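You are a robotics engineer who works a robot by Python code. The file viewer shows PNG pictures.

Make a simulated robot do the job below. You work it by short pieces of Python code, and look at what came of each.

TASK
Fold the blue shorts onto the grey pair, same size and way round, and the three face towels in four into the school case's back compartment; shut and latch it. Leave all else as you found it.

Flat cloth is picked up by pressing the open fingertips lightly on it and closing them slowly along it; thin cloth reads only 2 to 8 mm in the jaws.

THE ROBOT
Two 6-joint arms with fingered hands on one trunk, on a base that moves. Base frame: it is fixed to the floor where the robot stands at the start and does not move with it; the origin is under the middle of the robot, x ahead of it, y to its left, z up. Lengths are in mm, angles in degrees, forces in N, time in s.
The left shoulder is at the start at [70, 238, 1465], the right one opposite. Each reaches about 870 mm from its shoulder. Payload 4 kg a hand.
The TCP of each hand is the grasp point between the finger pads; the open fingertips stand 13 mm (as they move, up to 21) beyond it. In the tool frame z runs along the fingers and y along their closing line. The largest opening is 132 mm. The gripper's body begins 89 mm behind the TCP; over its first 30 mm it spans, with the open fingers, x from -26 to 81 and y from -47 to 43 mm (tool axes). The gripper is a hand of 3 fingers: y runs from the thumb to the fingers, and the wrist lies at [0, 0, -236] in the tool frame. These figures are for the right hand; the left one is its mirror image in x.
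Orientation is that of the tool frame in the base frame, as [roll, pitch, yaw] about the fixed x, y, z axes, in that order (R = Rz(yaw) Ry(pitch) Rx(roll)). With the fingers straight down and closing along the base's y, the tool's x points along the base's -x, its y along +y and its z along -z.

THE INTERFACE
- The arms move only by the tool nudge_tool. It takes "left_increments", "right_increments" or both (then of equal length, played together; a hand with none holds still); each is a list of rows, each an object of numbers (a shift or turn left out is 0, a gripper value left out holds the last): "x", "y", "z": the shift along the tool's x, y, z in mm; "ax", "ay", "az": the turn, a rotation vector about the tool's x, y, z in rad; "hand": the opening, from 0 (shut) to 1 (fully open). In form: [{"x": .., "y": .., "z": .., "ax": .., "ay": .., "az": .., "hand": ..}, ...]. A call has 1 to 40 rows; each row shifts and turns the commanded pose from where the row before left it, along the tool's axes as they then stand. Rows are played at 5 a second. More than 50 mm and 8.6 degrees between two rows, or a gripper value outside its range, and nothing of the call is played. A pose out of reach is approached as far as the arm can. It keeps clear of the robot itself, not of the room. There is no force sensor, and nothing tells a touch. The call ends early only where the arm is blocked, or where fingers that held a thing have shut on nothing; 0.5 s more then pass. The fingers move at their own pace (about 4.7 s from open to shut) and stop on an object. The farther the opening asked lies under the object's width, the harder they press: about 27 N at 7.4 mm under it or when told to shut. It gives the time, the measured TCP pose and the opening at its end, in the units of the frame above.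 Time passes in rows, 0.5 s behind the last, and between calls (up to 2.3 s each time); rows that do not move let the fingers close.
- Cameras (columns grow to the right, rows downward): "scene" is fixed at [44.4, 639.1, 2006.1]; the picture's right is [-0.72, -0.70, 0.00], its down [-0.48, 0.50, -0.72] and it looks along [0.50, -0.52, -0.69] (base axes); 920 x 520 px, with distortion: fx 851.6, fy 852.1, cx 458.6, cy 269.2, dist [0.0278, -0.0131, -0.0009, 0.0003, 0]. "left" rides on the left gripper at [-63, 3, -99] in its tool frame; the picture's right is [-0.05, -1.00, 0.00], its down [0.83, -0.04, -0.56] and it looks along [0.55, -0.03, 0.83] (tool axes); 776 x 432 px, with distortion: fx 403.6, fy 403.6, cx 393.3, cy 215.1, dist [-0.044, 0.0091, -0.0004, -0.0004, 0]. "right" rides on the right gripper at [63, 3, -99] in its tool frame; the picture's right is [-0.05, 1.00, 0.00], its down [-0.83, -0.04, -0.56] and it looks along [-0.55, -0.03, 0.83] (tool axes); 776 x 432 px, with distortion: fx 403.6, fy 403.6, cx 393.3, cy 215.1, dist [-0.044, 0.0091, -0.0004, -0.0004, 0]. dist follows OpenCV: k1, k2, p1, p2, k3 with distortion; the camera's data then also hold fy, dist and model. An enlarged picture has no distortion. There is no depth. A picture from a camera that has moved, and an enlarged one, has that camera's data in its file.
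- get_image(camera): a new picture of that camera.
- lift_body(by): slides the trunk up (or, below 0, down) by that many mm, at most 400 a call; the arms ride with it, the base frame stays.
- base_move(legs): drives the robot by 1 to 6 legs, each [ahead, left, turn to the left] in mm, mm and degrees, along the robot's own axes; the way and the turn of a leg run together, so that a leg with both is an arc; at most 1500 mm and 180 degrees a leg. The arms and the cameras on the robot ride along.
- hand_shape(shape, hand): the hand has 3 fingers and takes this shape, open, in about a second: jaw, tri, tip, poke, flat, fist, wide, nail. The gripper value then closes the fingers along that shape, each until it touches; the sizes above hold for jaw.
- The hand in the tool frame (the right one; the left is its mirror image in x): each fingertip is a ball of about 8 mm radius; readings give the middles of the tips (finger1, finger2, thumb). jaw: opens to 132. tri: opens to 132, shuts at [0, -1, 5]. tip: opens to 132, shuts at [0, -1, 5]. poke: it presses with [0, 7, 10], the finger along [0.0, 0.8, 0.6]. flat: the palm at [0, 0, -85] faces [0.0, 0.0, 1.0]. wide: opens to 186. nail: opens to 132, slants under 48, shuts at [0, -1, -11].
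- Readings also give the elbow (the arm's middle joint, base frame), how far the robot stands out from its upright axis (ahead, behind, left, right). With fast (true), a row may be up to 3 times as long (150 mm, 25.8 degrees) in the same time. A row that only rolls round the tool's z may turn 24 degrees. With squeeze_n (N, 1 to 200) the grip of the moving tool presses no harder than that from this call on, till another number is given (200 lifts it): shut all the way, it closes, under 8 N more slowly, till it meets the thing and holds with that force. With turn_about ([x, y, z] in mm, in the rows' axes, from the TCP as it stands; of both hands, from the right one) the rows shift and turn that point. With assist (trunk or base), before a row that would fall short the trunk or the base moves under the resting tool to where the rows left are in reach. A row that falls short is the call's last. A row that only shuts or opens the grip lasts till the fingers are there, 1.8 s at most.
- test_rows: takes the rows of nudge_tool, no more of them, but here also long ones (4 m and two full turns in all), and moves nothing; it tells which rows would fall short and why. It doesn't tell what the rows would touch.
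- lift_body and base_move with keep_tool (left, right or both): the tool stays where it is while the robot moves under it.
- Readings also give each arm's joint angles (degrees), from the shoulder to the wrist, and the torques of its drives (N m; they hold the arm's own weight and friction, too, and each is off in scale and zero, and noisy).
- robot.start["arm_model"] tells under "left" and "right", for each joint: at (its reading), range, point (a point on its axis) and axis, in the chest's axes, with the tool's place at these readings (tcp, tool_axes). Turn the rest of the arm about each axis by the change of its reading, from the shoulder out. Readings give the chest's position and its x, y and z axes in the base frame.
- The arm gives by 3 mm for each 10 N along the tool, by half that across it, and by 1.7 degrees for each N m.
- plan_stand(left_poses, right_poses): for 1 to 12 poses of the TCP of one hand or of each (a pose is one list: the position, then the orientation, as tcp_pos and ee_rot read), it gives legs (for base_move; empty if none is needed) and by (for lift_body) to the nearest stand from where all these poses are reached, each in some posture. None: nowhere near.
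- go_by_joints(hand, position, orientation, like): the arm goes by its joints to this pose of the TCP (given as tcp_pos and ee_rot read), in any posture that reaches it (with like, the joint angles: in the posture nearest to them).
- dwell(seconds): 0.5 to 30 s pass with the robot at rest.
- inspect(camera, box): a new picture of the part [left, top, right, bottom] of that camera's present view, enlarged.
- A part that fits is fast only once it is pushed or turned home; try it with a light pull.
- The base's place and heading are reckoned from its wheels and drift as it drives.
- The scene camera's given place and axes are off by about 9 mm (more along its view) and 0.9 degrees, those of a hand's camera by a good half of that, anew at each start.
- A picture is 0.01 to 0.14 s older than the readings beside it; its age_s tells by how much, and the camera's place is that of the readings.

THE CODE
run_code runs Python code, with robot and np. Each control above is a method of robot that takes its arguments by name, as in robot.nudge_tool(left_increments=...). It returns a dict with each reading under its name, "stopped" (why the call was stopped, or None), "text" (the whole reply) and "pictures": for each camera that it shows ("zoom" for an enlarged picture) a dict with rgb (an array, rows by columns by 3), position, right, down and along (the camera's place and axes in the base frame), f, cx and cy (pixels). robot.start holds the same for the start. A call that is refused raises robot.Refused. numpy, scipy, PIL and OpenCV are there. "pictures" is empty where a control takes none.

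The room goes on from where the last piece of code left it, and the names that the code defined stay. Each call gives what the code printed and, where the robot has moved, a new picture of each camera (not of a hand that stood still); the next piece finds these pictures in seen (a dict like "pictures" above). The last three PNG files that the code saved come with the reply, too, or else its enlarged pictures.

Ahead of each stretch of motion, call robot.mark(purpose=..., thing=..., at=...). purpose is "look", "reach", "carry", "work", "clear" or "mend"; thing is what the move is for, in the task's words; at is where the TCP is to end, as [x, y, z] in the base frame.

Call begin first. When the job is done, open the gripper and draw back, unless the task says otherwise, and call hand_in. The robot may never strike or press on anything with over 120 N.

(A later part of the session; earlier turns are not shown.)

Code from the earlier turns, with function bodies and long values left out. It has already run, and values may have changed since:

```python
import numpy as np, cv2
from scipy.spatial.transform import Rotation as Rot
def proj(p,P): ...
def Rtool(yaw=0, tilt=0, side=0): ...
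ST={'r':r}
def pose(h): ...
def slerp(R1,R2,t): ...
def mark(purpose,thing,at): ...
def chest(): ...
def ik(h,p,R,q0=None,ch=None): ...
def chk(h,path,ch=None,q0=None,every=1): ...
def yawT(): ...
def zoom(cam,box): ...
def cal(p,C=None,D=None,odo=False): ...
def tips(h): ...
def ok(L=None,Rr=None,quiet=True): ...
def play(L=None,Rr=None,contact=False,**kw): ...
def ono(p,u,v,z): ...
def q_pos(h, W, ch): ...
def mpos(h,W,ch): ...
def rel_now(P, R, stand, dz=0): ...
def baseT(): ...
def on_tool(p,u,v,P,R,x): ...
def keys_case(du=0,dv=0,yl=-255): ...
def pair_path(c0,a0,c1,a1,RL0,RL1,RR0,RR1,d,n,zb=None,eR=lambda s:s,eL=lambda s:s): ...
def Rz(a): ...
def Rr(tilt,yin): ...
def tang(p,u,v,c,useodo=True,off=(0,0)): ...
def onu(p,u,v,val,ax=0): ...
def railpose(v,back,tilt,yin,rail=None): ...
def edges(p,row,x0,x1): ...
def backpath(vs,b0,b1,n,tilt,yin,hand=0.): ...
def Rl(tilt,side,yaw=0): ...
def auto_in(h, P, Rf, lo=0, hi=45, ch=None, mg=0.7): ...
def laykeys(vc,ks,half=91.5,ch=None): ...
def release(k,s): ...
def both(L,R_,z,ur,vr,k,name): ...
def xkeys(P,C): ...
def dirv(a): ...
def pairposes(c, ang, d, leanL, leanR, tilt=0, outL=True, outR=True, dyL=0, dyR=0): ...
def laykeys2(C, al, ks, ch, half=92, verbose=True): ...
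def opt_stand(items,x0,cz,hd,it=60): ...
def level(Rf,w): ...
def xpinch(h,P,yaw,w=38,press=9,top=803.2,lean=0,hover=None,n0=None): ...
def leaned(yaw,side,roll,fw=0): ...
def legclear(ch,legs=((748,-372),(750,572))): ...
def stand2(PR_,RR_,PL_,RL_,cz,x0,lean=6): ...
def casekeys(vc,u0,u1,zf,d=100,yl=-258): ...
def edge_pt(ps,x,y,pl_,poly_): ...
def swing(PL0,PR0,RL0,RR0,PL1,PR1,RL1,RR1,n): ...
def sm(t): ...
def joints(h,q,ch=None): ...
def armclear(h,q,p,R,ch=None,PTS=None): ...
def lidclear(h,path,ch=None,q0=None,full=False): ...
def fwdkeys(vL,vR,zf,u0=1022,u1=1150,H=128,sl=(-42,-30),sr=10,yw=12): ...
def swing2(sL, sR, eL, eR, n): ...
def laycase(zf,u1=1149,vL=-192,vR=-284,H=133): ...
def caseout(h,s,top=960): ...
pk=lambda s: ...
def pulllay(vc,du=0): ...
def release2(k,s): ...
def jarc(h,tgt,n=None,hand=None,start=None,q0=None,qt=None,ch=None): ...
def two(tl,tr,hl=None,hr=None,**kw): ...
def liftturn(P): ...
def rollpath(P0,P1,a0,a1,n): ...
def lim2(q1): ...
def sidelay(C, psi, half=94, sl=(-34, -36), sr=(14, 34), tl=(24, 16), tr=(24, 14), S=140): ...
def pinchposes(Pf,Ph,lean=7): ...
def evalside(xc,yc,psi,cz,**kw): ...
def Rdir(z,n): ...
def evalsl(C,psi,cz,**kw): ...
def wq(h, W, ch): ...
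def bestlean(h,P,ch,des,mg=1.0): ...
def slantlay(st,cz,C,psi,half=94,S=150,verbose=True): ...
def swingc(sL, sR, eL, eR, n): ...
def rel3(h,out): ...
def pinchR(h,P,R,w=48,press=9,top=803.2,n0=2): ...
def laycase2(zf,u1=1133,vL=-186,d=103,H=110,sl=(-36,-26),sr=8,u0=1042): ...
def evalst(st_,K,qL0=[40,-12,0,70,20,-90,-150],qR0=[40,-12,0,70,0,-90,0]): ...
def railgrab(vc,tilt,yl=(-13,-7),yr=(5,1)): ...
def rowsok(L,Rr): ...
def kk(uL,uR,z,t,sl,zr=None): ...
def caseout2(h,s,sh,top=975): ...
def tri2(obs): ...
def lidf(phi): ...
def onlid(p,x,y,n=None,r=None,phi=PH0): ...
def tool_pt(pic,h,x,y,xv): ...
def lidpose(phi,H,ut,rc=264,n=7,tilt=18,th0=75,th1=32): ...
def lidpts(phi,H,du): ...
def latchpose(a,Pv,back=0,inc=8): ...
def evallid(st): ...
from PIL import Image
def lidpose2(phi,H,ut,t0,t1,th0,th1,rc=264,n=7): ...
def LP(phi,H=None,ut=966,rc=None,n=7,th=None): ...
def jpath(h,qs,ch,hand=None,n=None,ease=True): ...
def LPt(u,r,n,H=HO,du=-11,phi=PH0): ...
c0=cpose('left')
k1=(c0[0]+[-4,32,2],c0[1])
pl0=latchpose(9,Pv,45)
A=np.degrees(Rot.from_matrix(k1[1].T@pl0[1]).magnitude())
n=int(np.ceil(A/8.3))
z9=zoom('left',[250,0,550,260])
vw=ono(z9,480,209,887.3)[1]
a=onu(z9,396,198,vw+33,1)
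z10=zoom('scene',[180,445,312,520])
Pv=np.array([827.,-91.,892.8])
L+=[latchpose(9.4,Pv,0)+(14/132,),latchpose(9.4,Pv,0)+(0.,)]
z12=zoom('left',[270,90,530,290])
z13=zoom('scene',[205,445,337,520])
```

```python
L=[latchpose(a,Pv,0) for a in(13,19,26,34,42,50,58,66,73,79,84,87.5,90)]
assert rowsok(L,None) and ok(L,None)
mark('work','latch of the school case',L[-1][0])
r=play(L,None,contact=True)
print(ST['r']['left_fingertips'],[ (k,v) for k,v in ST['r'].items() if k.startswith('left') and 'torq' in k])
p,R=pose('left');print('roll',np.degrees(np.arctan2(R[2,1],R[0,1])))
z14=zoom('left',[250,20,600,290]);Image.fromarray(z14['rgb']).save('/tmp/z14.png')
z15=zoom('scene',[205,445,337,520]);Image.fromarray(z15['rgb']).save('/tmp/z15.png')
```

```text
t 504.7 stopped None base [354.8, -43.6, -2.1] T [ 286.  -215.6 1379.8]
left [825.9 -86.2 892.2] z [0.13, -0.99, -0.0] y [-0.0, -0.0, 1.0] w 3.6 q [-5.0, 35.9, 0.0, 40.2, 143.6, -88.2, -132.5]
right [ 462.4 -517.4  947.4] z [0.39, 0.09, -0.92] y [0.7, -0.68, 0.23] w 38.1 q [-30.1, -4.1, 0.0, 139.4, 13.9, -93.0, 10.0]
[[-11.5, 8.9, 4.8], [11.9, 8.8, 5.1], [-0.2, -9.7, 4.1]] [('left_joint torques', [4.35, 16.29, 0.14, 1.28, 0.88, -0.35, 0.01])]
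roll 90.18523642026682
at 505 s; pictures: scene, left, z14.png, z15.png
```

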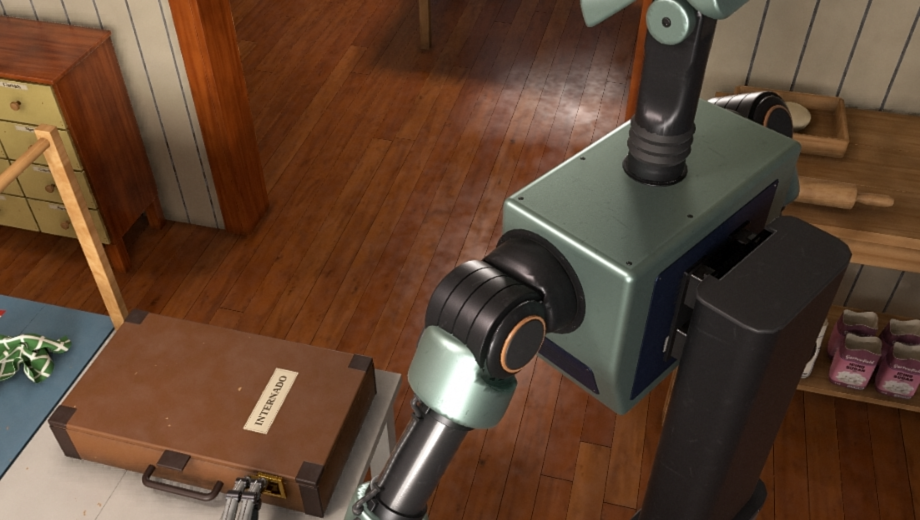

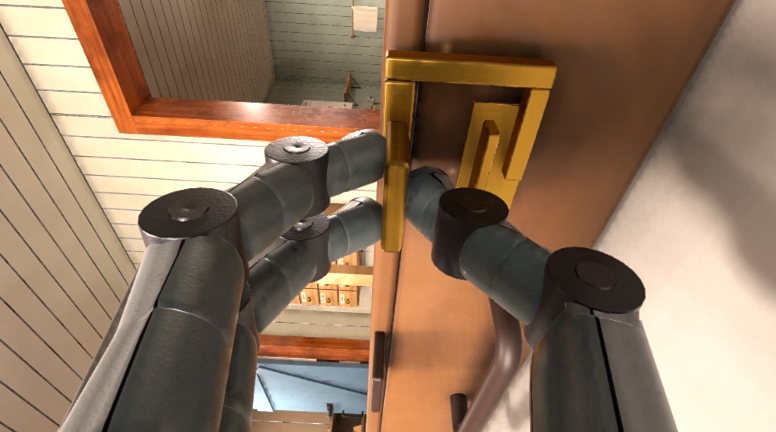

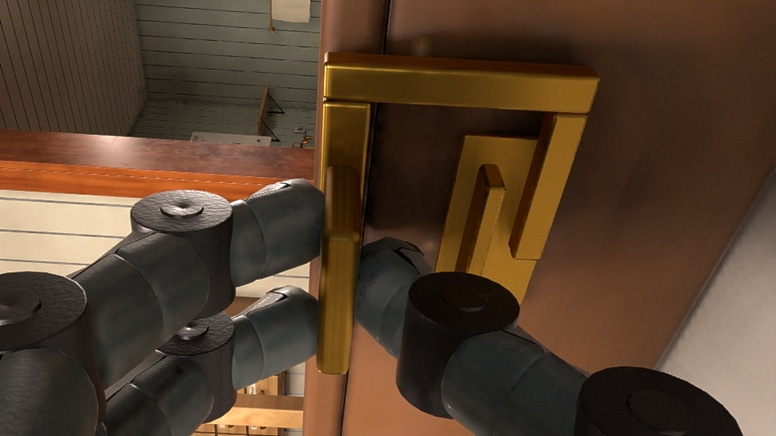

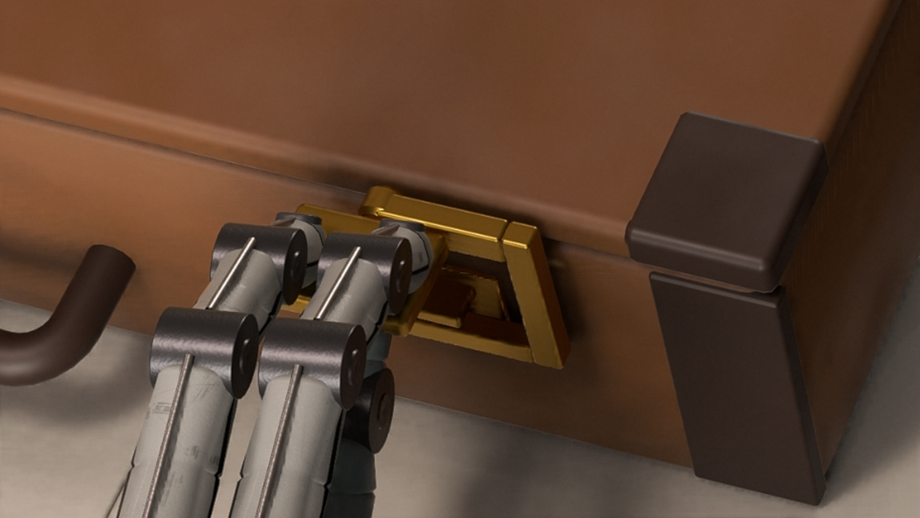

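```python
L=[latchpose(a,Pv,0) for a in(92.5,95)]
mark('work','latch of the school case',L[-1][0])
r=play(L,None,contact=True)
print(ST['r']['left_fingertips'],ST['r']['left_joint torques'])
p,R=pose('left');print('roll',np.degrees(np.arctan2(R[2,1],R[0,1])))
z16=zoom('left',[250,20,600,290]);Image.fromarray(z16['rgb']).save('/tmp/z16.png')
z17=zoom('scene',[205,445,337,520]);Image.fromarray(z17['rgb']).save('/tmp/z17.png')
```

```text
t 505.4 stopped None base [354.9, -43.6, -2.1] T [ 286.1 -215.8 1379.8]
left [825.9 -86.1 892. ] z [0.13, -0.99, 0.01] y [-0.09, 0.0, 1.0] w 3.6 q [-4.0, 35.5, 0.0, 38.4, 143.7, -89.5, -137.9]
right [ 462.5 -517.6  947.4] z [0.39, 0.09, -0.92] y [0.7, -0.68, 0.23] w 38.1 q [-30.1, -4.1, 0.0, 139.4, 13.9, -92.9, 10.0]
[[-11.5, 8.9, 4.8], [12.2, 8.4, 4.5], [-0.2, -9.7, 4.1]] [4.2, 15.94, 0.11, 1.13, 0.83, -0.36, -0.05]
roll 95.06213412523185
at 505 s; pictures: scene, left, z16.png, z17.png
```

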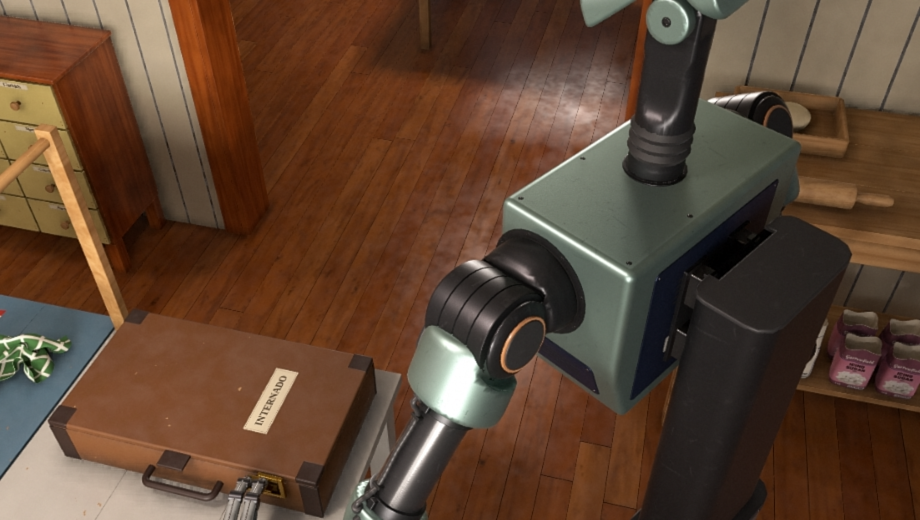

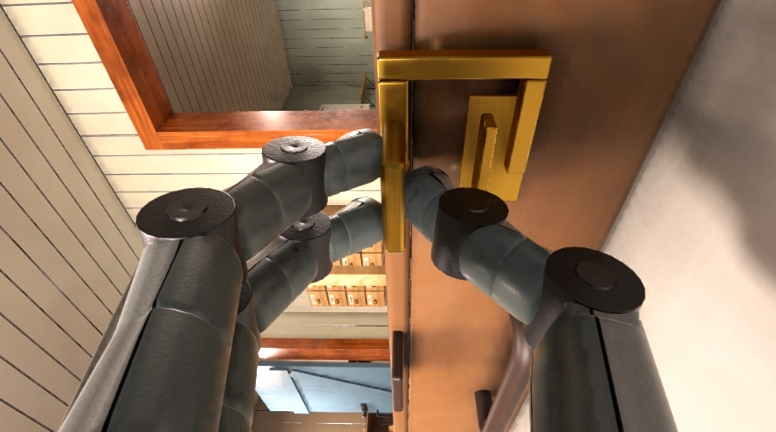

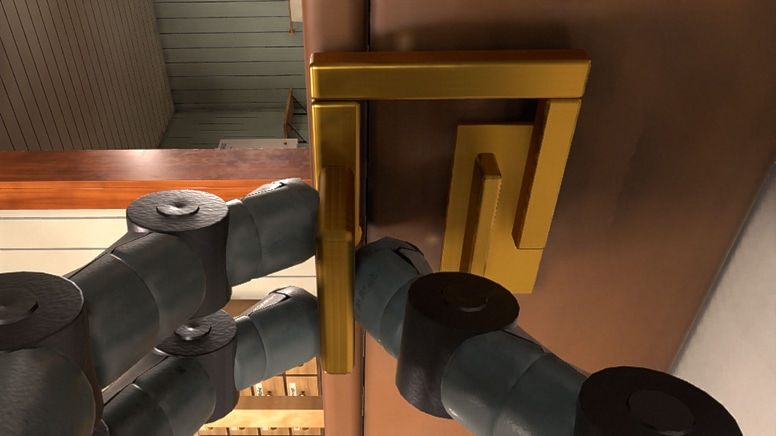

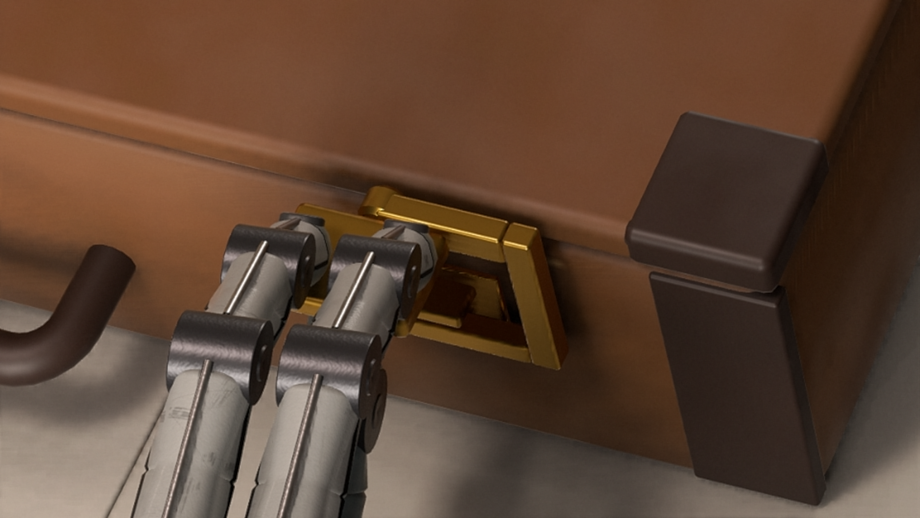

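```python
e0=latchpose(92,Pv,0);e1=latchpose(92,Pv,14);e2=latchpose(92,Pv,42)
end=(np.array([790.,10,1010]),Rtool(-170,22,-52))
L=[latchpose(95,Pv,0)+(18/132,),e1+(24/132,),e2+(40/132,)]
n=7
for i in range(1,n+1):
    s=sm(i/n);p=e2[0]+(end[0]-e2[0])*s+np.array([0,14,-8])*np.sin(np.pi*s)
    L.append((p,slerp(e2[1],end[1],s),(40+30*i/n)/132))
assert rowsok(L,None) and ok(L,None)
chk('left',L,every=3)
mark('clear','latch of the school case',end[0])
r=play(L,None)
z18=zoom('scene',[205,445,337,520]);Image.fromarray(z18['rgb']).save('/tmp/z18.png')
z19=zoom('scene',[0,270,420,520]);Image.fromarray(z19['rgb']).save('/tmp/z19.png')
```

```text
['left hand would fall short: row 6, 7, 8, 9, 10 (row 6: joint 4 at its end (1 is at the shoulder); short by 12.0 mm and 3.0 degrees; the last pose is in reach with the trunk moved by -600.0 mm; with assist the robot looks for a place from which the rows are in reach)']
Traceback (most recent call last):
  File "code248", line 9, in <module>
    assert rowsok(L,None) and ok(L,None)
           ^^^^^^^^^^^^^^^^^^^^^^^^^^^^^
AssertionError
at 505 s; pictures: scene
```

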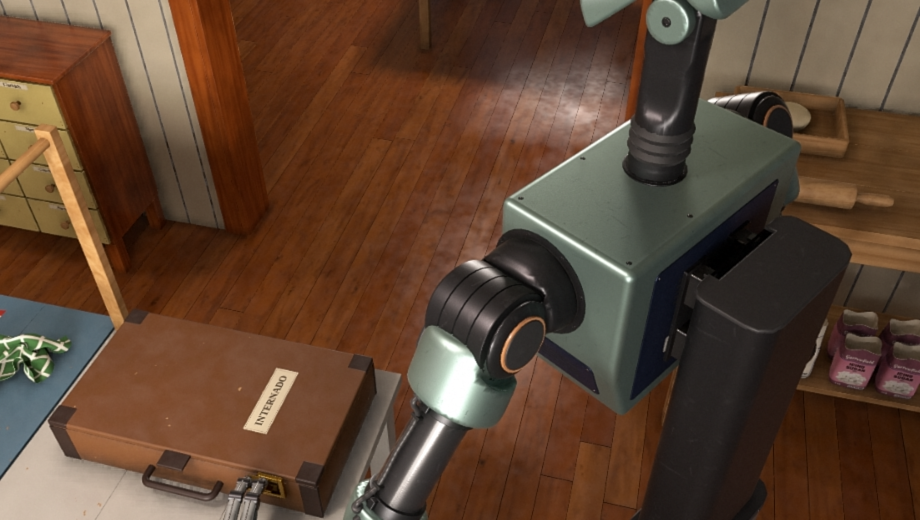

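```python
c,C=chest();chn=[c[0],c[1],c[2],yawT()]
q2_,e=ik('left',e2[0],e2[1]);print(q2_,e)
for qe in([-5,58,0,58,132,-72,-120],[0,60,0,60,130,-70,-120],[-8,62,0,62,130,-65,-115]):
    P=jpath('left',[q2_,qe],chn)
    print(qe,len(P),[np.round(s[0]) for s in P],P[-1][1][:,2])
```

```text
[  -1.6   37.5    0.    29.1  143.2  -96.3 -137.2] 2.0063378214366546e-12
[-5, 58, 0, 58, 132, -72, -120] 5 [array([842., -39., 902.]), array([871., -31., 919.]), array([902., -26., 940.]), array([927., -25., 963.]), array([943., -26., 979.])] [ 0.1 -0.9 -0.4]
[0, 60, 0, 60, 130, -70, -120] 6 [array([843., -42., 904.]), array([874., -38., 922.]), array([909., -36., 947.]), array([941., -36., 976.]), array([ 966.,  -38., 1003.]), array([ 982.,  -40., 1024.])] [ 0.2 -0.9 -0.4]
[-8, 62, 0, 62, 130, -65, -115] 6 [array([839., -37., 899.]), array([866., -26., 910.]), array([895., -16., 926.]), array([923., -10., 945.]), array([946.,  -9., 965.]), array([960., -10., 980.])] [ 0.2 -0.8 -0.5]
at 505 s; pictures: none, as the robot has not moved
```

```python
P=jpath('left',[q2_,[-10,65,0,64,131,-65,-117]],chn)
L=[latchpose(95,Pv,0)+(18/132,),e1+(24/132,),e2+(32/132,)]+[(p,R,(32+40*(i+1)/len(P))/132) for i,(p,R,_) in enumerate(P)]
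assert rowsok(L,None) and ok(L,None)
mark('clear','latch of the school case',L[-1][0])
r=play(L,None)
z18=zoom('scene',[205,445,337,520]);Image.fromarray(z18['rgb']).save('/tmp/z18.png')
z19=zoom('scene',[0,270,420,520]);Image.fromarray(z19['rgb']).save('/tmp/z19.png')
```

```text
t 508.7 stopped None base [354.9, -43.6, -2.1] T [ 286.9 -215.3 1379.8]
left [957.9  -4.  991. ] z [0.15, -0.8, -0.58] y [-0.24, -0.6, 0.77] w 72.0 q [-11.9, 66.4, 0.0, 65.2, 133.1, -63.7, -117.7]
right [ 462.9 -517.5  947.3] z [0.39, 0.09, -0.92] y [0.7, -0.68, 0.23] w 38.1 q [-30.1, -4.0, 0.0, 139.4, 14.1, -92.9, 10.1]
at 509 s; pictures: scene, left, z18.png, z19.png
```

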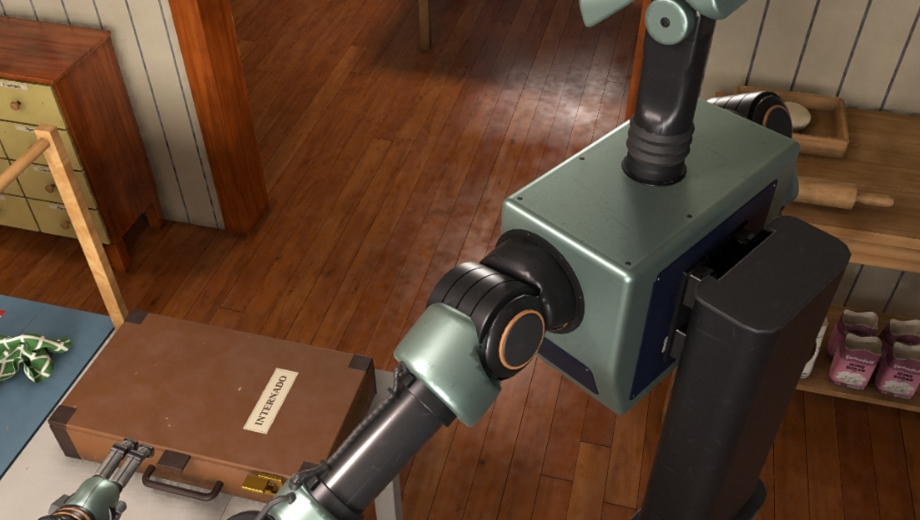

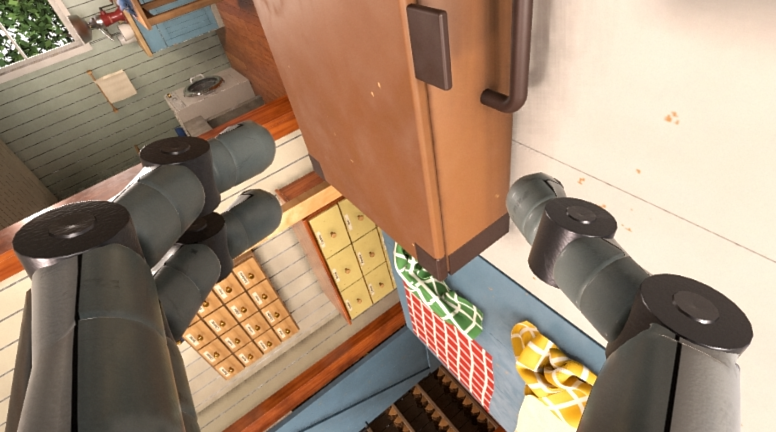

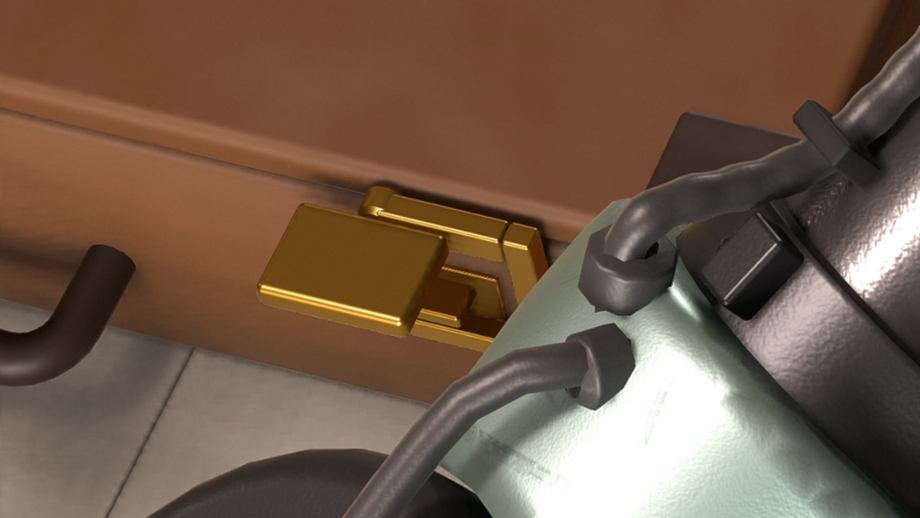

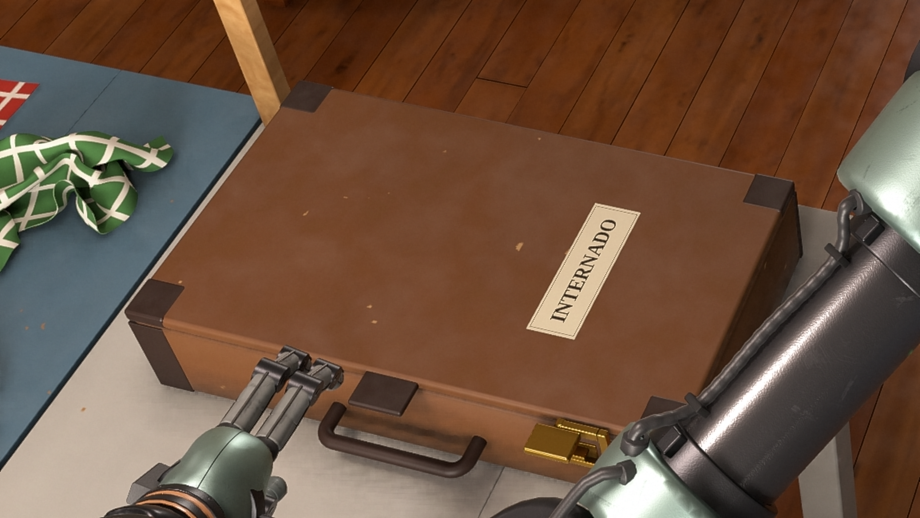

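Request:
hand_in()

```text
Handed in.
```

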